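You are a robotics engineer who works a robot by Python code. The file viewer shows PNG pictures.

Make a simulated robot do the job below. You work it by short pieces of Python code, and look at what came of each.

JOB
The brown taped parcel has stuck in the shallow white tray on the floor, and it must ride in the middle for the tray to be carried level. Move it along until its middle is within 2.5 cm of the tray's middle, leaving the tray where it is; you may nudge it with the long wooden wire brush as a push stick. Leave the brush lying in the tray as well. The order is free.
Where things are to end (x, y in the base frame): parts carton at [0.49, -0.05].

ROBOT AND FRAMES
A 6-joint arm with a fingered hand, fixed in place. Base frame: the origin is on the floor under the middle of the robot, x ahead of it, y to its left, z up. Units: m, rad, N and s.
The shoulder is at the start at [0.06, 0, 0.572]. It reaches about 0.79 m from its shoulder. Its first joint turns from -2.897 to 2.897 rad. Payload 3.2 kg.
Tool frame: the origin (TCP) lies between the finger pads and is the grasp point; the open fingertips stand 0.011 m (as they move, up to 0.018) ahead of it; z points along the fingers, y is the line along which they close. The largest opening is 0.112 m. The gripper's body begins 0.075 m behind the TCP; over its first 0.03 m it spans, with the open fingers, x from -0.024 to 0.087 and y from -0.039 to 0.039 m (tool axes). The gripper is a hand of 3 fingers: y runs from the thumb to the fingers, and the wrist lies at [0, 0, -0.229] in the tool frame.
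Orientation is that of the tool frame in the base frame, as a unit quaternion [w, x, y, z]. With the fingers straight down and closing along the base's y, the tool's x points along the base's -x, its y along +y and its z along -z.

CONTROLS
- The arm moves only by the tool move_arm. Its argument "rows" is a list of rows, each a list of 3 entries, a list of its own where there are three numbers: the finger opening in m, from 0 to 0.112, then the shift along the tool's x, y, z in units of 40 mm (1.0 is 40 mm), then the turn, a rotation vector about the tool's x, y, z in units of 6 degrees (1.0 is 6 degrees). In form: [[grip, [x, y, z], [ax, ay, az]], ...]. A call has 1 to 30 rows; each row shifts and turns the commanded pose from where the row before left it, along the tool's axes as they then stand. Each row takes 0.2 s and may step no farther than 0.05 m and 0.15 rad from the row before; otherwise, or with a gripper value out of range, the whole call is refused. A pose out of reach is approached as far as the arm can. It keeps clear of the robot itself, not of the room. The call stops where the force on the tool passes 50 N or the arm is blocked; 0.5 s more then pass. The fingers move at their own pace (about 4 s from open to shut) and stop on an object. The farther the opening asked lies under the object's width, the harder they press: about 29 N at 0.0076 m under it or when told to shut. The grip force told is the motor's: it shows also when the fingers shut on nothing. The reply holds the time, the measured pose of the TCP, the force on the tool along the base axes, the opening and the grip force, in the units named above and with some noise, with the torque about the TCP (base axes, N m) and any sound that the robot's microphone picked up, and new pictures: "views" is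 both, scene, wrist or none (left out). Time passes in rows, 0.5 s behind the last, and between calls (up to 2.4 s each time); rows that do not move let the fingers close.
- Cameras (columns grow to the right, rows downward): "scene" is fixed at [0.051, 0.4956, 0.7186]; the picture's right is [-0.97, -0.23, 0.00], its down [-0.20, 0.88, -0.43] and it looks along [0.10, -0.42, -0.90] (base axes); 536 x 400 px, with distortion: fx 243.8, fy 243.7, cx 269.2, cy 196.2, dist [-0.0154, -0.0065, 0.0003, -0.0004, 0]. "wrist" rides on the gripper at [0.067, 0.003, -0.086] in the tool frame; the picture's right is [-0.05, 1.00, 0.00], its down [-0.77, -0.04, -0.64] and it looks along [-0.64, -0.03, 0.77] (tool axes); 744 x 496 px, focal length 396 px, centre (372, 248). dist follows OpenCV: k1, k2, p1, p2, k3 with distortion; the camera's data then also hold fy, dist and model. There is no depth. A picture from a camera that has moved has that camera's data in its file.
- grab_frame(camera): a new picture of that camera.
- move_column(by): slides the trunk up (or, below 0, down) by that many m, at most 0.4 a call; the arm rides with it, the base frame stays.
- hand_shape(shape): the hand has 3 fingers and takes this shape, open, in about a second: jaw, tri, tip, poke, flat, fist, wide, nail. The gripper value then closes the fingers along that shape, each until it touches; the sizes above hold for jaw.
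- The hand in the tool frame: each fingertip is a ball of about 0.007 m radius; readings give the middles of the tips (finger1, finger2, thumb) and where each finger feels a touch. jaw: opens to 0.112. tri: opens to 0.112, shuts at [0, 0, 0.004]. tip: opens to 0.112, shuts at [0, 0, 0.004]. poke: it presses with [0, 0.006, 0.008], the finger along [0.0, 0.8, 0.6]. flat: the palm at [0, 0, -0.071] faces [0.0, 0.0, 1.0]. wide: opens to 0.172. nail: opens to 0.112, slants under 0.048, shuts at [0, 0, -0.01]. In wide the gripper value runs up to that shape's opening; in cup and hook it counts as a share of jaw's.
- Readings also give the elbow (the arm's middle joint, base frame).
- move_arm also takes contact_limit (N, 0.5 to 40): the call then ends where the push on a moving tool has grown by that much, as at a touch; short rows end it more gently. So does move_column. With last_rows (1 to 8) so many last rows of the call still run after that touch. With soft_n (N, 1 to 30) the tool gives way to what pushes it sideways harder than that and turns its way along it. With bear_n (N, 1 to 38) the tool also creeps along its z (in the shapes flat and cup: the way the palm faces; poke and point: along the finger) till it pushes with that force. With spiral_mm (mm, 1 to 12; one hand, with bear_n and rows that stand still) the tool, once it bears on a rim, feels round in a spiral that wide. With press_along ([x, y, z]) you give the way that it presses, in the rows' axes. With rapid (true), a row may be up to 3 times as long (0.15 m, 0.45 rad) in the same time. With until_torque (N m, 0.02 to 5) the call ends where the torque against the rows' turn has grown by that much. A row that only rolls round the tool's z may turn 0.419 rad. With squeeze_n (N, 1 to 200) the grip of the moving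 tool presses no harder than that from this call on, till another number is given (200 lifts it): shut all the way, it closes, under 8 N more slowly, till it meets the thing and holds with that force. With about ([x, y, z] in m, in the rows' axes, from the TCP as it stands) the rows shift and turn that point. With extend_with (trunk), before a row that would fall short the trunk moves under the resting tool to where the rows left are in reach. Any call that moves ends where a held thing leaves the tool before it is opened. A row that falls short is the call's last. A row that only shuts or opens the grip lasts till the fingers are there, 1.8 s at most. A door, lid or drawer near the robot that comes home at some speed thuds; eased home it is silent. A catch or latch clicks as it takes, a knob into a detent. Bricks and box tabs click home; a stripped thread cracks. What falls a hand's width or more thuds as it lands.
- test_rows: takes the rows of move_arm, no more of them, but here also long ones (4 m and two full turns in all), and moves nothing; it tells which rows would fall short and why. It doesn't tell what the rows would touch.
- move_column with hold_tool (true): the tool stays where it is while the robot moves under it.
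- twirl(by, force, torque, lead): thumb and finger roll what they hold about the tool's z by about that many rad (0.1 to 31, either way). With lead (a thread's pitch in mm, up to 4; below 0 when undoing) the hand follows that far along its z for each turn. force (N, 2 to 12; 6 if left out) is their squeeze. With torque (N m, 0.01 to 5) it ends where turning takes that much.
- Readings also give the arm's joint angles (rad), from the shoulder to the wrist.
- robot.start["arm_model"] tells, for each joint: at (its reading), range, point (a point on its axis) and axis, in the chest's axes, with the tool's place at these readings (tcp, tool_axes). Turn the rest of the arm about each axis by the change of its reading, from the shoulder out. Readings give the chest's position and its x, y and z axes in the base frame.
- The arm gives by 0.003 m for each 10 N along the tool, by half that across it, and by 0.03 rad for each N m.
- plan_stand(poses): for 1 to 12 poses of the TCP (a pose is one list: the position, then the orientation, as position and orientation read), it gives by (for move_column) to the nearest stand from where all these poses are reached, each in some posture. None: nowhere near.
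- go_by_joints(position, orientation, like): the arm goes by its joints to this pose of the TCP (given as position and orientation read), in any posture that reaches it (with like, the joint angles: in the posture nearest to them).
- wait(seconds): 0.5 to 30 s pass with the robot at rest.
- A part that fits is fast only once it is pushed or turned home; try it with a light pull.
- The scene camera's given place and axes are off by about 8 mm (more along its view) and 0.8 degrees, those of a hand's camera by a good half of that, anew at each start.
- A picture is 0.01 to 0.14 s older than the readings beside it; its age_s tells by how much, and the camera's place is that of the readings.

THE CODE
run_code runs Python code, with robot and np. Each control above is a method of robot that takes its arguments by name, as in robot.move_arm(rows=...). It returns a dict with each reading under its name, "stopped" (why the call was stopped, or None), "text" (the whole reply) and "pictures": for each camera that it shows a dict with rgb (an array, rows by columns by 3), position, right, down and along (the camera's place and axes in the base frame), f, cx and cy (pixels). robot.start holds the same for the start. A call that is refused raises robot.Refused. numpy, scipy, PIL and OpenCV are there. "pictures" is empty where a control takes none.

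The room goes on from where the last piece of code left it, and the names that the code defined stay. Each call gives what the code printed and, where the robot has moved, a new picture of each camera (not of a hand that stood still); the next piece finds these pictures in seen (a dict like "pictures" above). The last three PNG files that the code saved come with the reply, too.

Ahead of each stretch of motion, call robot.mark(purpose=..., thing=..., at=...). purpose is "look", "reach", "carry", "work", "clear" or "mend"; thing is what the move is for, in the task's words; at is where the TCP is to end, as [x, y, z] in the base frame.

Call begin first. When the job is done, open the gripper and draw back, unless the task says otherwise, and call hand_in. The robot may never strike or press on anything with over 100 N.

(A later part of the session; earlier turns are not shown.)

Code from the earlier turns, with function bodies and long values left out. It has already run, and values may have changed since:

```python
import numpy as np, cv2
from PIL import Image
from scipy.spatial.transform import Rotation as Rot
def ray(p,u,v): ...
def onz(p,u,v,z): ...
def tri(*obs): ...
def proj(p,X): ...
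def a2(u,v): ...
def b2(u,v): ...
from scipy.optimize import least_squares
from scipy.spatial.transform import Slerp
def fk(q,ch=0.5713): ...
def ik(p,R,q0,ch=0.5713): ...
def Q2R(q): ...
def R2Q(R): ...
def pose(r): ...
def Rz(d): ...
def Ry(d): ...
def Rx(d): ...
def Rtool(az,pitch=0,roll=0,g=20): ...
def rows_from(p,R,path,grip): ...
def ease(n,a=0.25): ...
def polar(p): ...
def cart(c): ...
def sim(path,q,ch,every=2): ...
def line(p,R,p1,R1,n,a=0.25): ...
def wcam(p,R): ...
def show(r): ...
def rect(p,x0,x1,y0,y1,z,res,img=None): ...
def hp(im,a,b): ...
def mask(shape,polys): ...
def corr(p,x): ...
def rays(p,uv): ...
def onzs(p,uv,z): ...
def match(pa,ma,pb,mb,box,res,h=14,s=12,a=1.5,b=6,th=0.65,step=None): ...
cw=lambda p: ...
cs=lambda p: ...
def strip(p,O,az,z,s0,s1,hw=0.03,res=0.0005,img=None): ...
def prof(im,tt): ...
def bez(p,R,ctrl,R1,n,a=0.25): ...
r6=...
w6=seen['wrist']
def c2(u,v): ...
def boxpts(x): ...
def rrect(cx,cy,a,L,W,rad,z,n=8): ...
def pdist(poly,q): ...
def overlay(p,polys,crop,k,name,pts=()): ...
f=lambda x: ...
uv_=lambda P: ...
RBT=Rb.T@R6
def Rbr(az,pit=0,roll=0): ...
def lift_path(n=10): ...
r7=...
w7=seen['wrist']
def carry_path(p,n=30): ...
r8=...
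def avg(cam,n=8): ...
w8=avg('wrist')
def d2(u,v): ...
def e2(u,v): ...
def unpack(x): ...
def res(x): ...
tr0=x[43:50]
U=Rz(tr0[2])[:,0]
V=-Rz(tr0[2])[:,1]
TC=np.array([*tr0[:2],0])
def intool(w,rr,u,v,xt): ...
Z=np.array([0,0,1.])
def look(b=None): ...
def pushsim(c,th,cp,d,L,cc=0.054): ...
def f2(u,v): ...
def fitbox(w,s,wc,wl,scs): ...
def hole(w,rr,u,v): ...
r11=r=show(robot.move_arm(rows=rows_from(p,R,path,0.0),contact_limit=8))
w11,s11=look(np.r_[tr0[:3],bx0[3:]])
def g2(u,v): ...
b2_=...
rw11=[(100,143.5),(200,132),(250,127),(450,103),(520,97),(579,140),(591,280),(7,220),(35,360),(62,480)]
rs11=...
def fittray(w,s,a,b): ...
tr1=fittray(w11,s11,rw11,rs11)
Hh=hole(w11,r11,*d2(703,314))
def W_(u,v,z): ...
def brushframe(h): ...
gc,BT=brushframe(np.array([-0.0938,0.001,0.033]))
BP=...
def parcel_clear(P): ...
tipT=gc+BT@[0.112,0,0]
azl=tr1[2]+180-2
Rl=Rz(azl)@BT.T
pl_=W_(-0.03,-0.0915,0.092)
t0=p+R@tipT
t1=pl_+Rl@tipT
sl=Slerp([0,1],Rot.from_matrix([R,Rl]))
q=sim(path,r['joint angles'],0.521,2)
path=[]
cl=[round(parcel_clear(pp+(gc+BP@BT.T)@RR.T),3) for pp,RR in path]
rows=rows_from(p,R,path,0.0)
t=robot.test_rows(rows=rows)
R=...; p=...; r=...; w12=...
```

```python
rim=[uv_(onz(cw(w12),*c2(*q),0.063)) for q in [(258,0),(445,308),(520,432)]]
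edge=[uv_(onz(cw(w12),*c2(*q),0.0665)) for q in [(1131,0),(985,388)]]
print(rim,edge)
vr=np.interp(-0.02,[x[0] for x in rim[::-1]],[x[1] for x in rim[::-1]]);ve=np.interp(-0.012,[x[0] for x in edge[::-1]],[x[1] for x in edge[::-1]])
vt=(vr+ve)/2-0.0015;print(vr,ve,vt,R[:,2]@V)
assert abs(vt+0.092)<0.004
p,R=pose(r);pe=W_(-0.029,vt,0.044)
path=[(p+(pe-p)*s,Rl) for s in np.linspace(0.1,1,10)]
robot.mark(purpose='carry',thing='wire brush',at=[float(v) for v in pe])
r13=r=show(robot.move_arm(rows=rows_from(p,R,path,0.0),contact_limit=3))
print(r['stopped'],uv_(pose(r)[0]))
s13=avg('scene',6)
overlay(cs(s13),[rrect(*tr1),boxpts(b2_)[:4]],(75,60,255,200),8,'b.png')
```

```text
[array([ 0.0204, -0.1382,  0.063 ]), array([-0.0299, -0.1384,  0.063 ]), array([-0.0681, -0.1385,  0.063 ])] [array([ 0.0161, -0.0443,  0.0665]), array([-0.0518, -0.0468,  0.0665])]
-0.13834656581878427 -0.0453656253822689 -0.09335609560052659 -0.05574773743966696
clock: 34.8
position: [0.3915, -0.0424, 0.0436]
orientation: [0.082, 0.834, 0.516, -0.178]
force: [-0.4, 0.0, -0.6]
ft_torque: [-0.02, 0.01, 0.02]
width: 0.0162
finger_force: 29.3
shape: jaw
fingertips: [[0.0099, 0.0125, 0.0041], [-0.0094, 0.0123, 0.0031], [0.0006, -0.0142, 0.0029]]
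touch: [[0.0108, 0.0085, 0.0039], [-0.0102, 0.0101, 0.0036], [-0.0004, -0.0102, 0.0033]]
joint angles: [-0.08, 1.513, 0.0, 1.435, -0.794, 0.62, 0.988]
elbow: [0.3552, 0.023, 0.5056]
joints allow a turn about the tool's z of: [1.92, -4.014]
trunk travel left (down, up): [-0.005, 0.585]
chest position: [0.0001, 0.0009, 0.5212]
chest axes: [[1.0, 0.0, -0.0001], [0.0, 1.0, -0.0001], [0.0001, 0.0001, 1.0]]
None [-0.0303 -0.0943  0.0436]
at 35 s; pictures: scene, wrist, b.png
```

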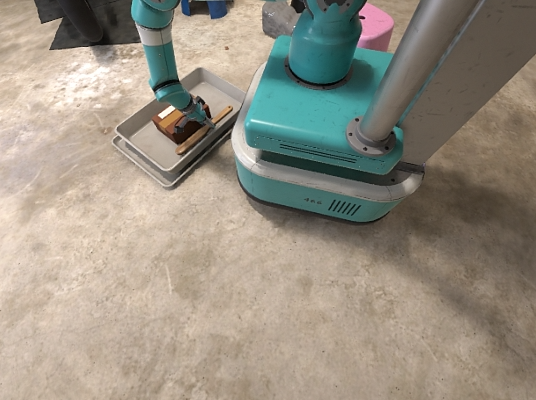

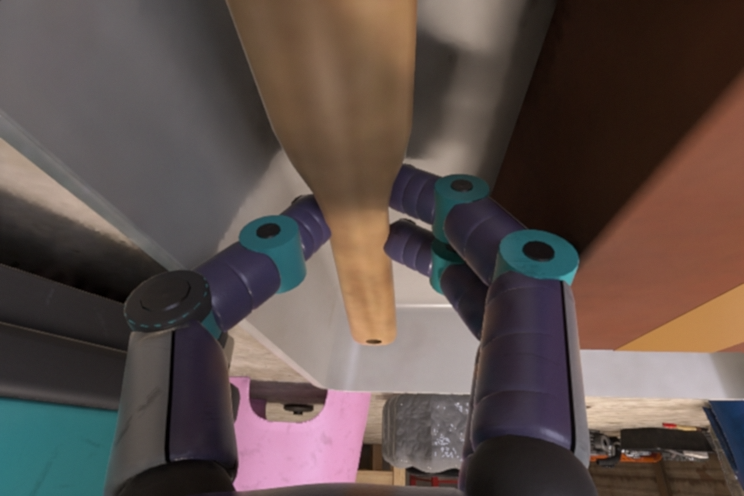

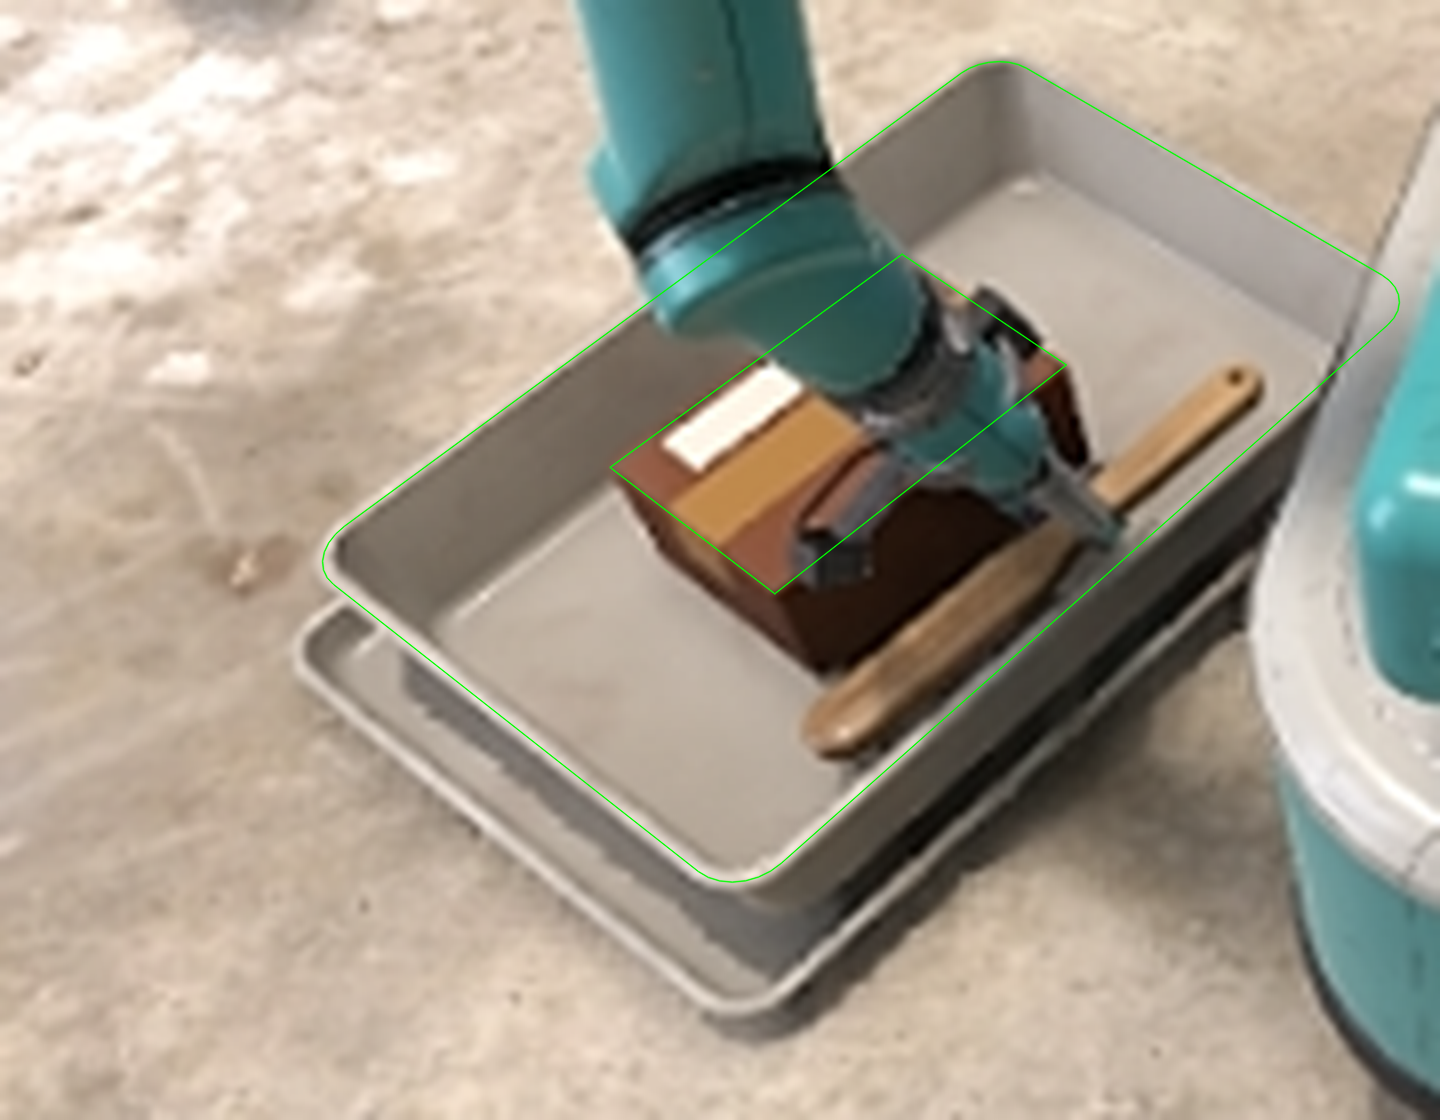

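```python
p,R=pose(r);pd=p-0.003*Z+0.0005*V
pe=pd+0.17*Z+0.03*U+0.03*V
robot.mark(purpose='clear',thing='wire brush',at=[float(v) for v in pe])
r14=r=show(robot.move_arm(rows=rows_from(p,R,[(pd,R)]*3,[0.0,0.026,0.026]),views='wrist'))
Image.fromarray(r['pictures']['wrist']['rgb']).save('a.png')
if r['width']>0.023 and r['finger_force']<2 and np.linalg.norm(r['force'])<3:
    p,R=pose(r);path=[];gs=[]
    Re=Rz(azl)@Ry(22)@BT.T;sl=Slerp([0,1],Rot.from_matrix([R,Re]))
    for s in ease(14,0.3):
        k=max(0,(s-0.25)/0.75)**1.5
        path.append((p+0.17*s*Z+(0.03*U+0.03*V)*k,sl(min(k,1)).as_matrix()));gs.append(0.026 if s*0.17<0.025 else 0.112)
    r15=r=show(robot.move_arm(rows=rows_from(p,R,path,gs)+[[0.112,[0,0,0],[0,0,0]]]))
s15=avg('scene',6);w15=avg('wrist',3)
overlay(cs(s15),[rrect(*tr1),boxpts(b2_)[:4]],(75,60,255,200),8,'b.png',[np.r_[tr1[:2],b2_[6]]])
```

```text
clock: 36.3
position: [0.3918, -0.0429, 0.0414]
orientation: [0.08, 0.834, 0.516, -0.177]
force: [2.0, -1.1, 0.8]
mean force: [1.81, -1.11, 0.91]
ft_torque: [0.08, 0.1, -0.03]
width: 0.0246
finger_force: 0.0
shape: jaw
fingertips: [[0.0107, 0.0178, 0.0045], [-0.0101, 0.0176, 0.0035], [-0.0001, -0.0186, 0.0033]]
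touch: [[0.0096, 0.0489, -0.036], -, [0.0013, -0.0424, -0.0229]]
joint angles: [-0.079, 1.524, 0.0, 1.417, -0.785, 0.623, 0.976]
elbow: [0.3527, 0.0249, 0.5017]
joints allow a turn about the tool's z of: [1.92, -4.014]
trunk travel left (down, up): [-0.005, 0.585]
chest position: [0.0001, 0.0009, 0.5212]
chest axes: [[1.0, -0.0001, 0.0001], [0.0001, 1.0, -0.0001], [-0.0001, 0.0001, 1.0]]
clock: 39.6
position: [0.4318, -0.0274, 0.2102]
orientation: [-0.015, 0.847, 0.532, -0.014]
force: [0.3, 0.3, 0.5]
ft_torque: [0.01, 0.02, -0.01]
width: 0.1121
finger_force: 0.0
shape: jaw
fingertips: [[0.01, 0.0629, 0.0042], [-0.0103, 0.0626, 0.0043], [-0.0003, -0.0625, 0.004]]
joint angles: [0.079, 0.93, 0.0, 1.848, -0.103, 0.469, 0.236]
elbow: [0.3193, -0.0211, 0.6728]
joints allow a turn about the tool's z of: [2.793, -3.142]
trunk travel left (down, up): [-0.005, 0.585]
chest position: [0.0001, 0.0008, 0.5212]
chest axes: [[1.0, 0.0, 0.0], [0.0, 1.0, 0.0], [0.0, 0.0, 1.0]]
at 40 s; pictures: scene, wrist, a.png, b.png
```

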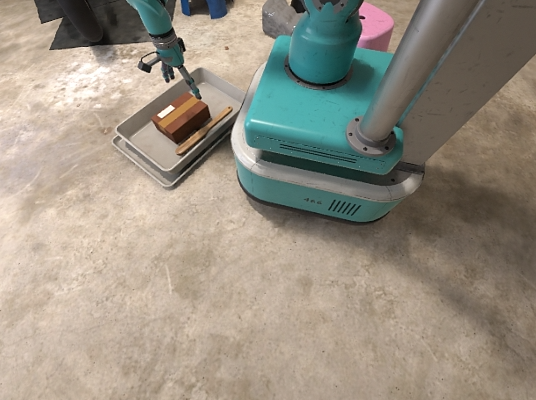

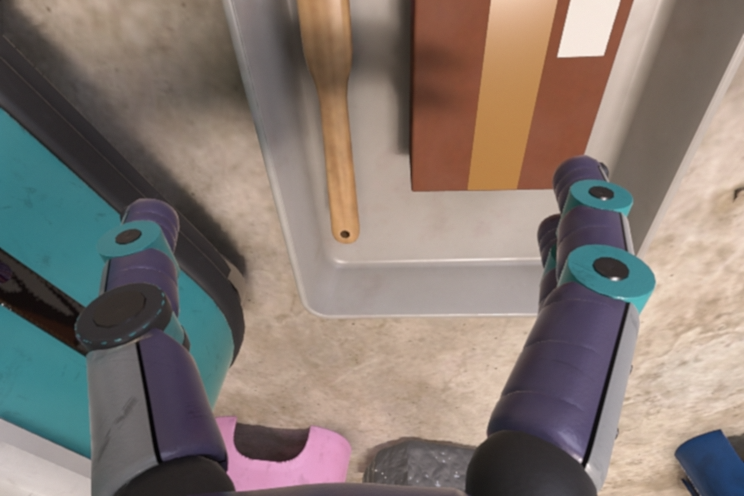

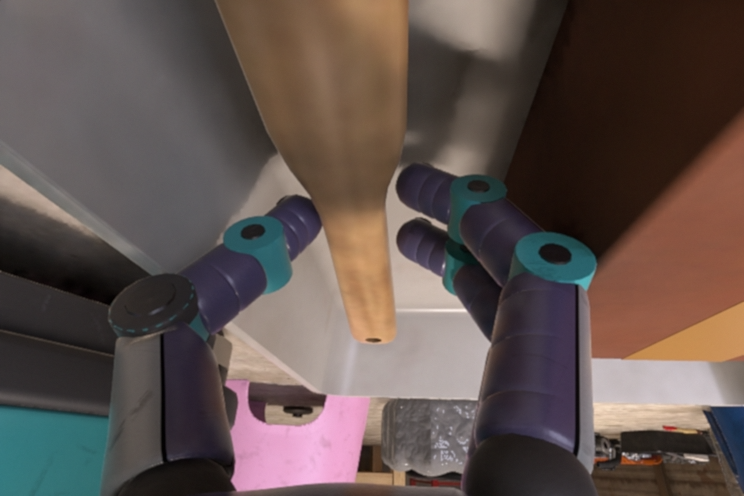

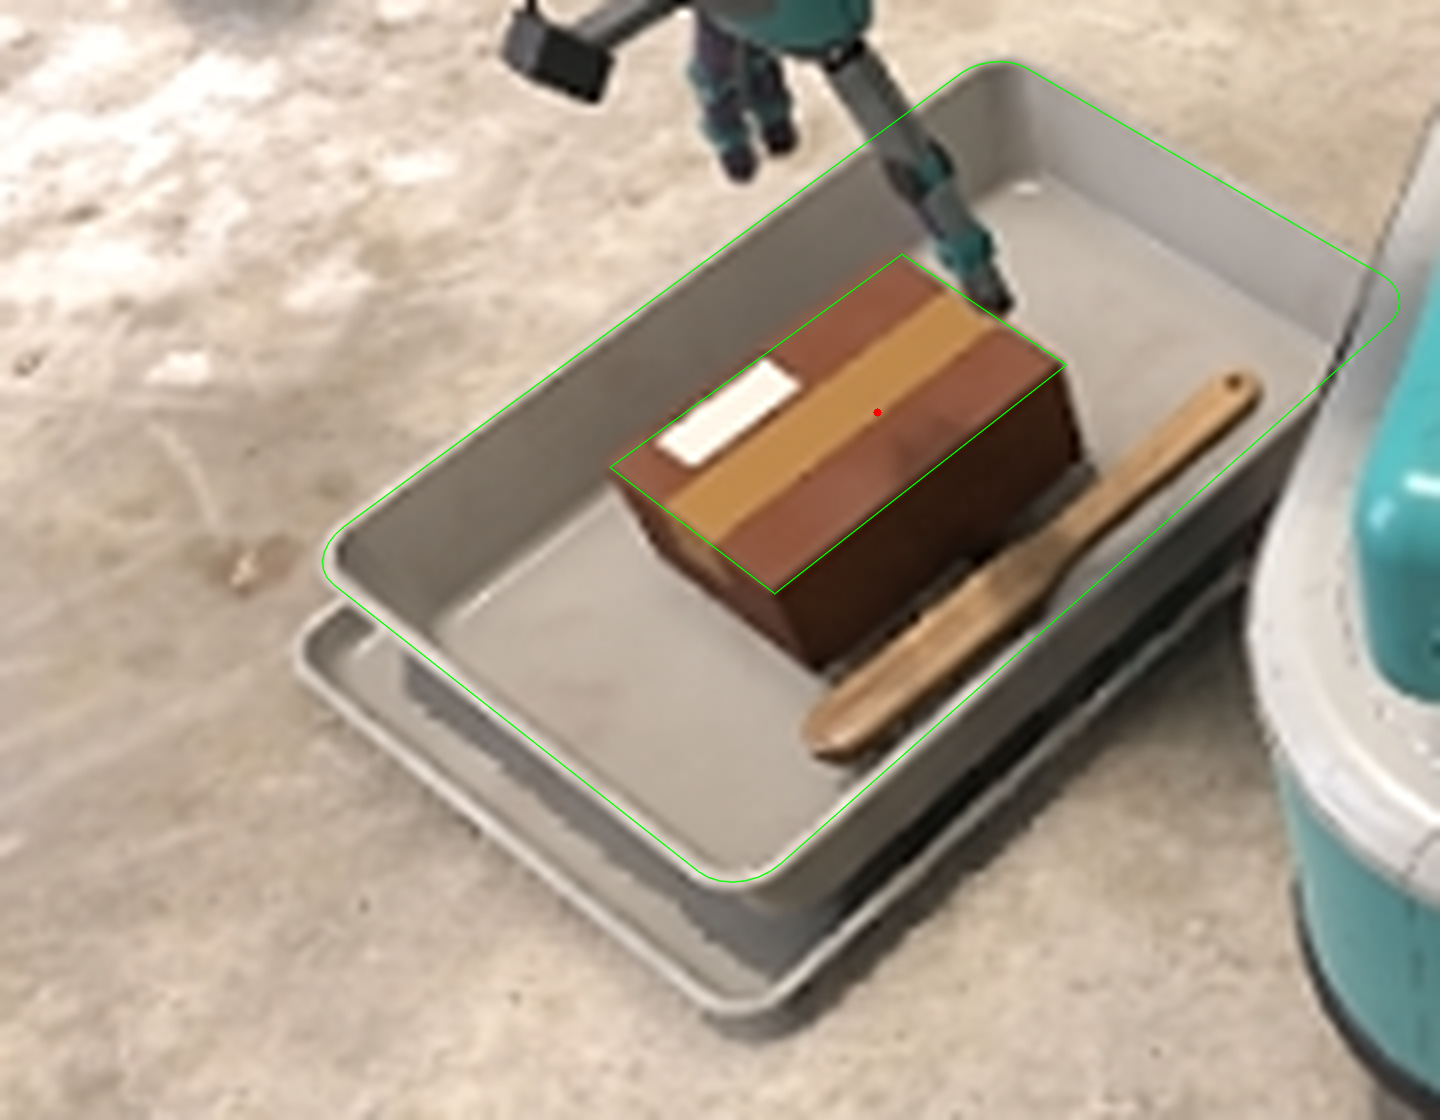

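```python
b3=fitbox(w15,s15,{1:(412.5,190.5)},{3:(558,58),2:(605.5,57)},{0:f2(893,249),1:f2(1058,362),3:f2(606,462),5:f2(1086,454),6:f2(813,672)})
tr2=fittray(w15,s15,[(226,0),(249,100),(276,200),(400,316.5),(500,315.5),(730,70),(690,160)],rs11)
print('off tray now',np.linalg.norm(b3[:2]-tr2[:2]),'off tray (earlier fit)',np.linalg.norm(b3[:2]-tr1[:2]),'off tray start',np.linalg.norm(b3[:2]-tr0[:2]),'off given',np.linalg.norm(b3[:2]-[.49,-.05]))
overlay(cs(s15),[rrect(*tr2),boxpts(b3)[:4]],(75,60,255,200),8,'b.png')
rr=rrect(*tr2)
overlay(cw(w15),[rr[8:24],boxpts(b3)[:4]],(200,0,744,340),2,'a.png')
```

```text
parcel [ 0.5049 -0.0566 64.1717] uv [0.0028 0.0151 0.    ] turn 1.8441358535813492 [ 0.4 -0.3 -0.  -0.2 -0.2 -0.4  0.9 -0.2  0.4 -0.8 -0.5 -0.5  0.1 -0.
  0.1  0.4]
tray [ 0.4853 -0.0587 65.4652] [-0.0071 -0.002   0.    ] [-0.8 -1.8 -0.8 -2.  -1.8  0.4 -1.5 -0.9 -0.5  0.  -0.5  1.6  1.7  1.5
  0.2 -0.5  0.6  0.7 -0.1]
off tray now 0.01971072819167139 off tray (earlier fit) 0.019206053353727333 off tray start 0.015326021628876571 off given 0.016291742378639167
at 40 s; pictures: b.png, a.png
```

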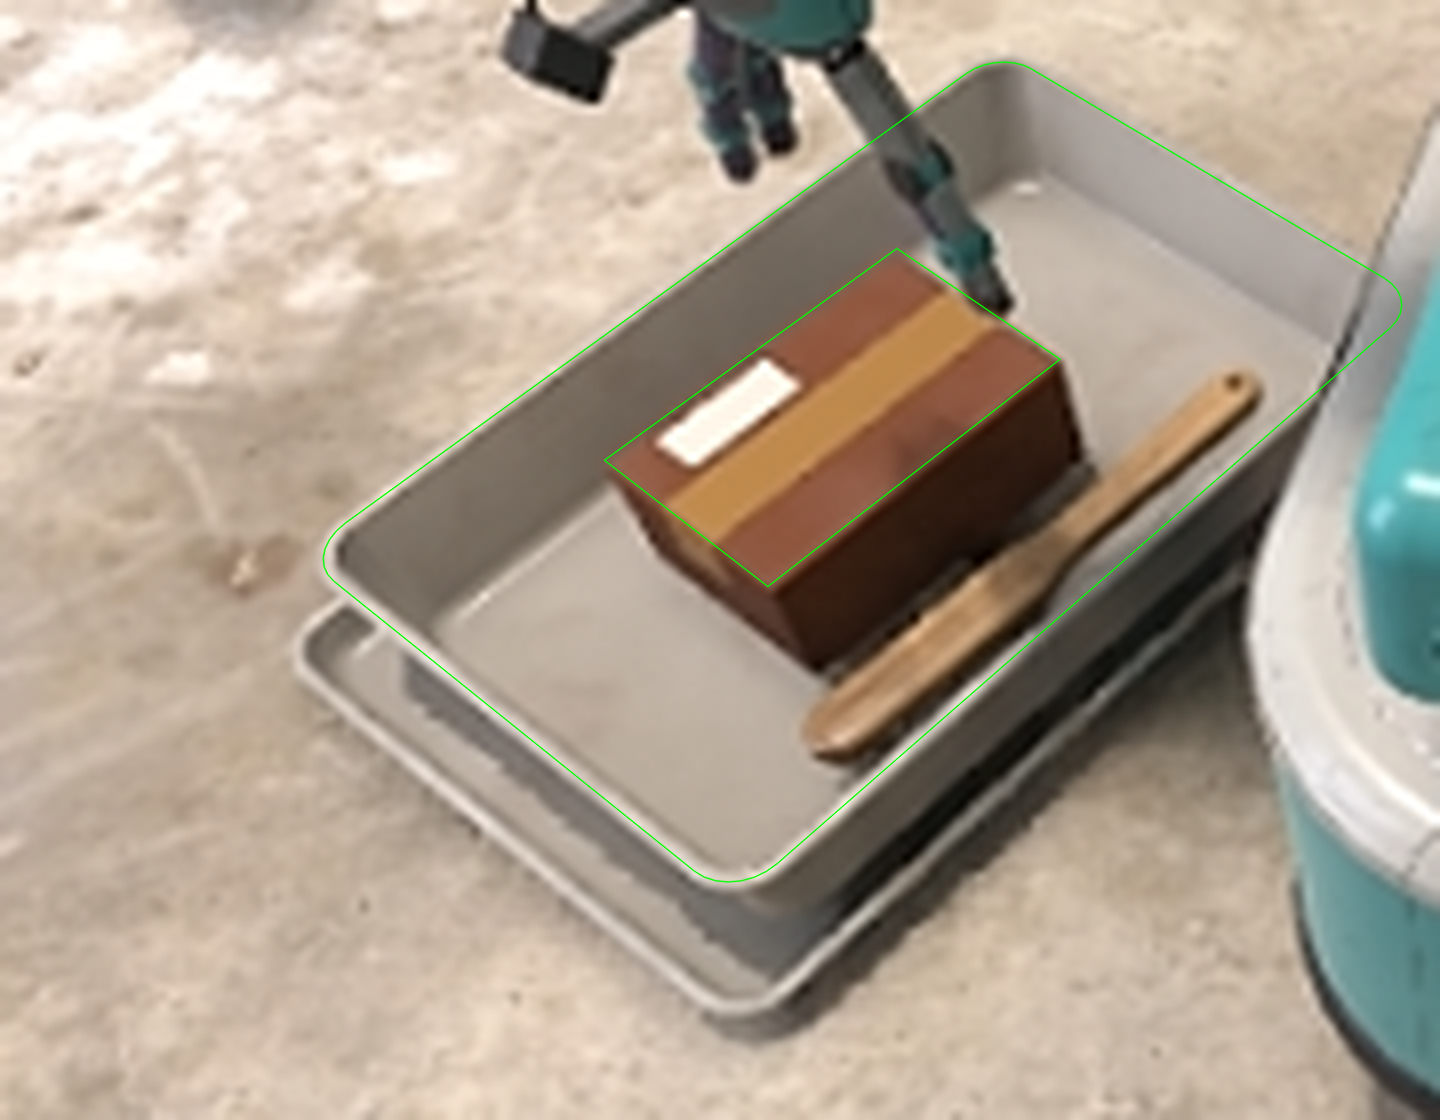

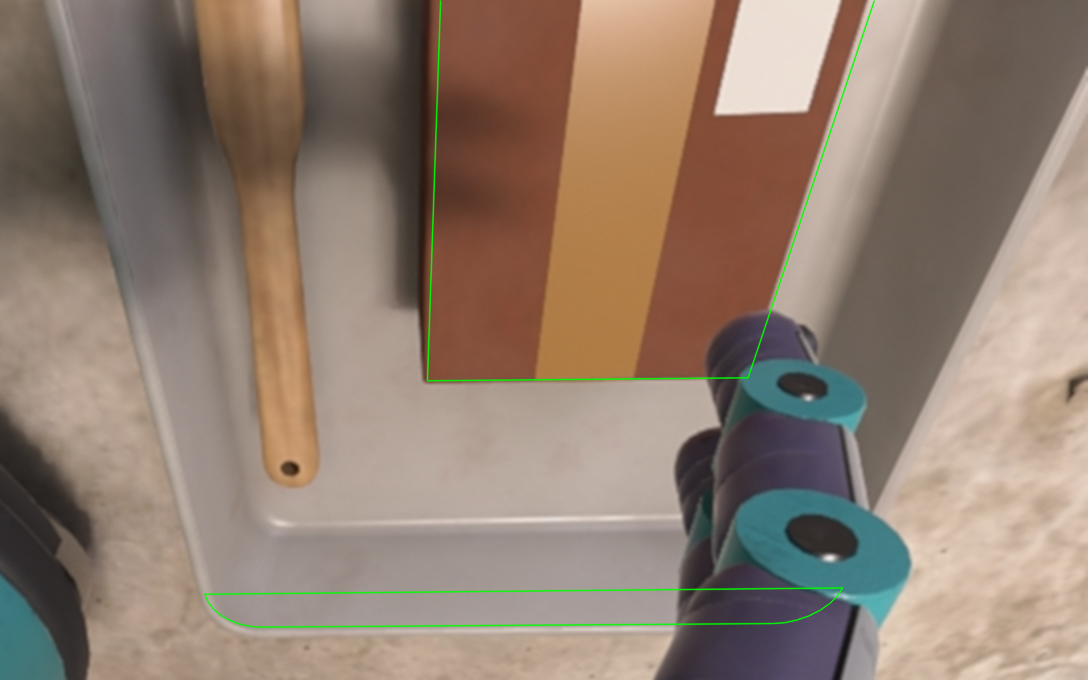

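```python
for zr,zp in [(0.0629,0.0677),(0.061,0.0677),(0.0629,0.066)]:
    def ln(w,pts,z,a,at):
        P=np.array([uv_(onz(cw(w),*q,z)) for q in pts]);return np.polyval(np.polyfit(P[:,a],P[:,1-a],1),at)
    vl=ln(w15,[(226,0),(249,100),(276,200)],zr,0,0);vr=ln(w15,[(730,70),(690,160)],zr,0,0)
    vp=(ln(w15,[(490.5,0),(468,189)],zp,0,0)+ln(w15,[(557,0),(517,188)],zp,0,0))/2
    g1=ln(w15,[(420,190.5),(545,188.7)],zp,1,0.015)-ln(w15,[(400,316.5),(500,315.5)],zr,1,0.015)
    g2_=ln(w11,[(200,128),(450,99.5)],zr,1,0.012)-ln(w11,[d2(195,443),d2(1069,332)],zp,1,0.012)
    du=(g1-g2_)/2;dv=vp-(vl+vr)/2
    print(vl,vr,vp,g1,g2_,'du,dv',du,dv,np.hypot(du,dv))
```

```text
-0.14063824437143757 0.13421974018767796 0.013661123069808039 0.13696209634261303 0.11326171813394666 du,dv 0.011850189104333185 0.016870375161687844 0.0206164143318995
-0.14134543411465605 0.13564827505677948 0.013661123069808039 0.1392021064477435 0.11370591956721933 du,dv 0.012748093440262086 0.016509702598746324 0.020858671248684665
-0.14063824437143757 0.13421974018767796 0.014126245212182201 0.13591101455040114 0.11387011470530728 du,dv 0.01102044992254693 0.017335497304062007 0.02054190310741694
at 40 s; pictures: none, as the robot has not moved
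```

Request:
hand_in()

```text
Handed in.
```

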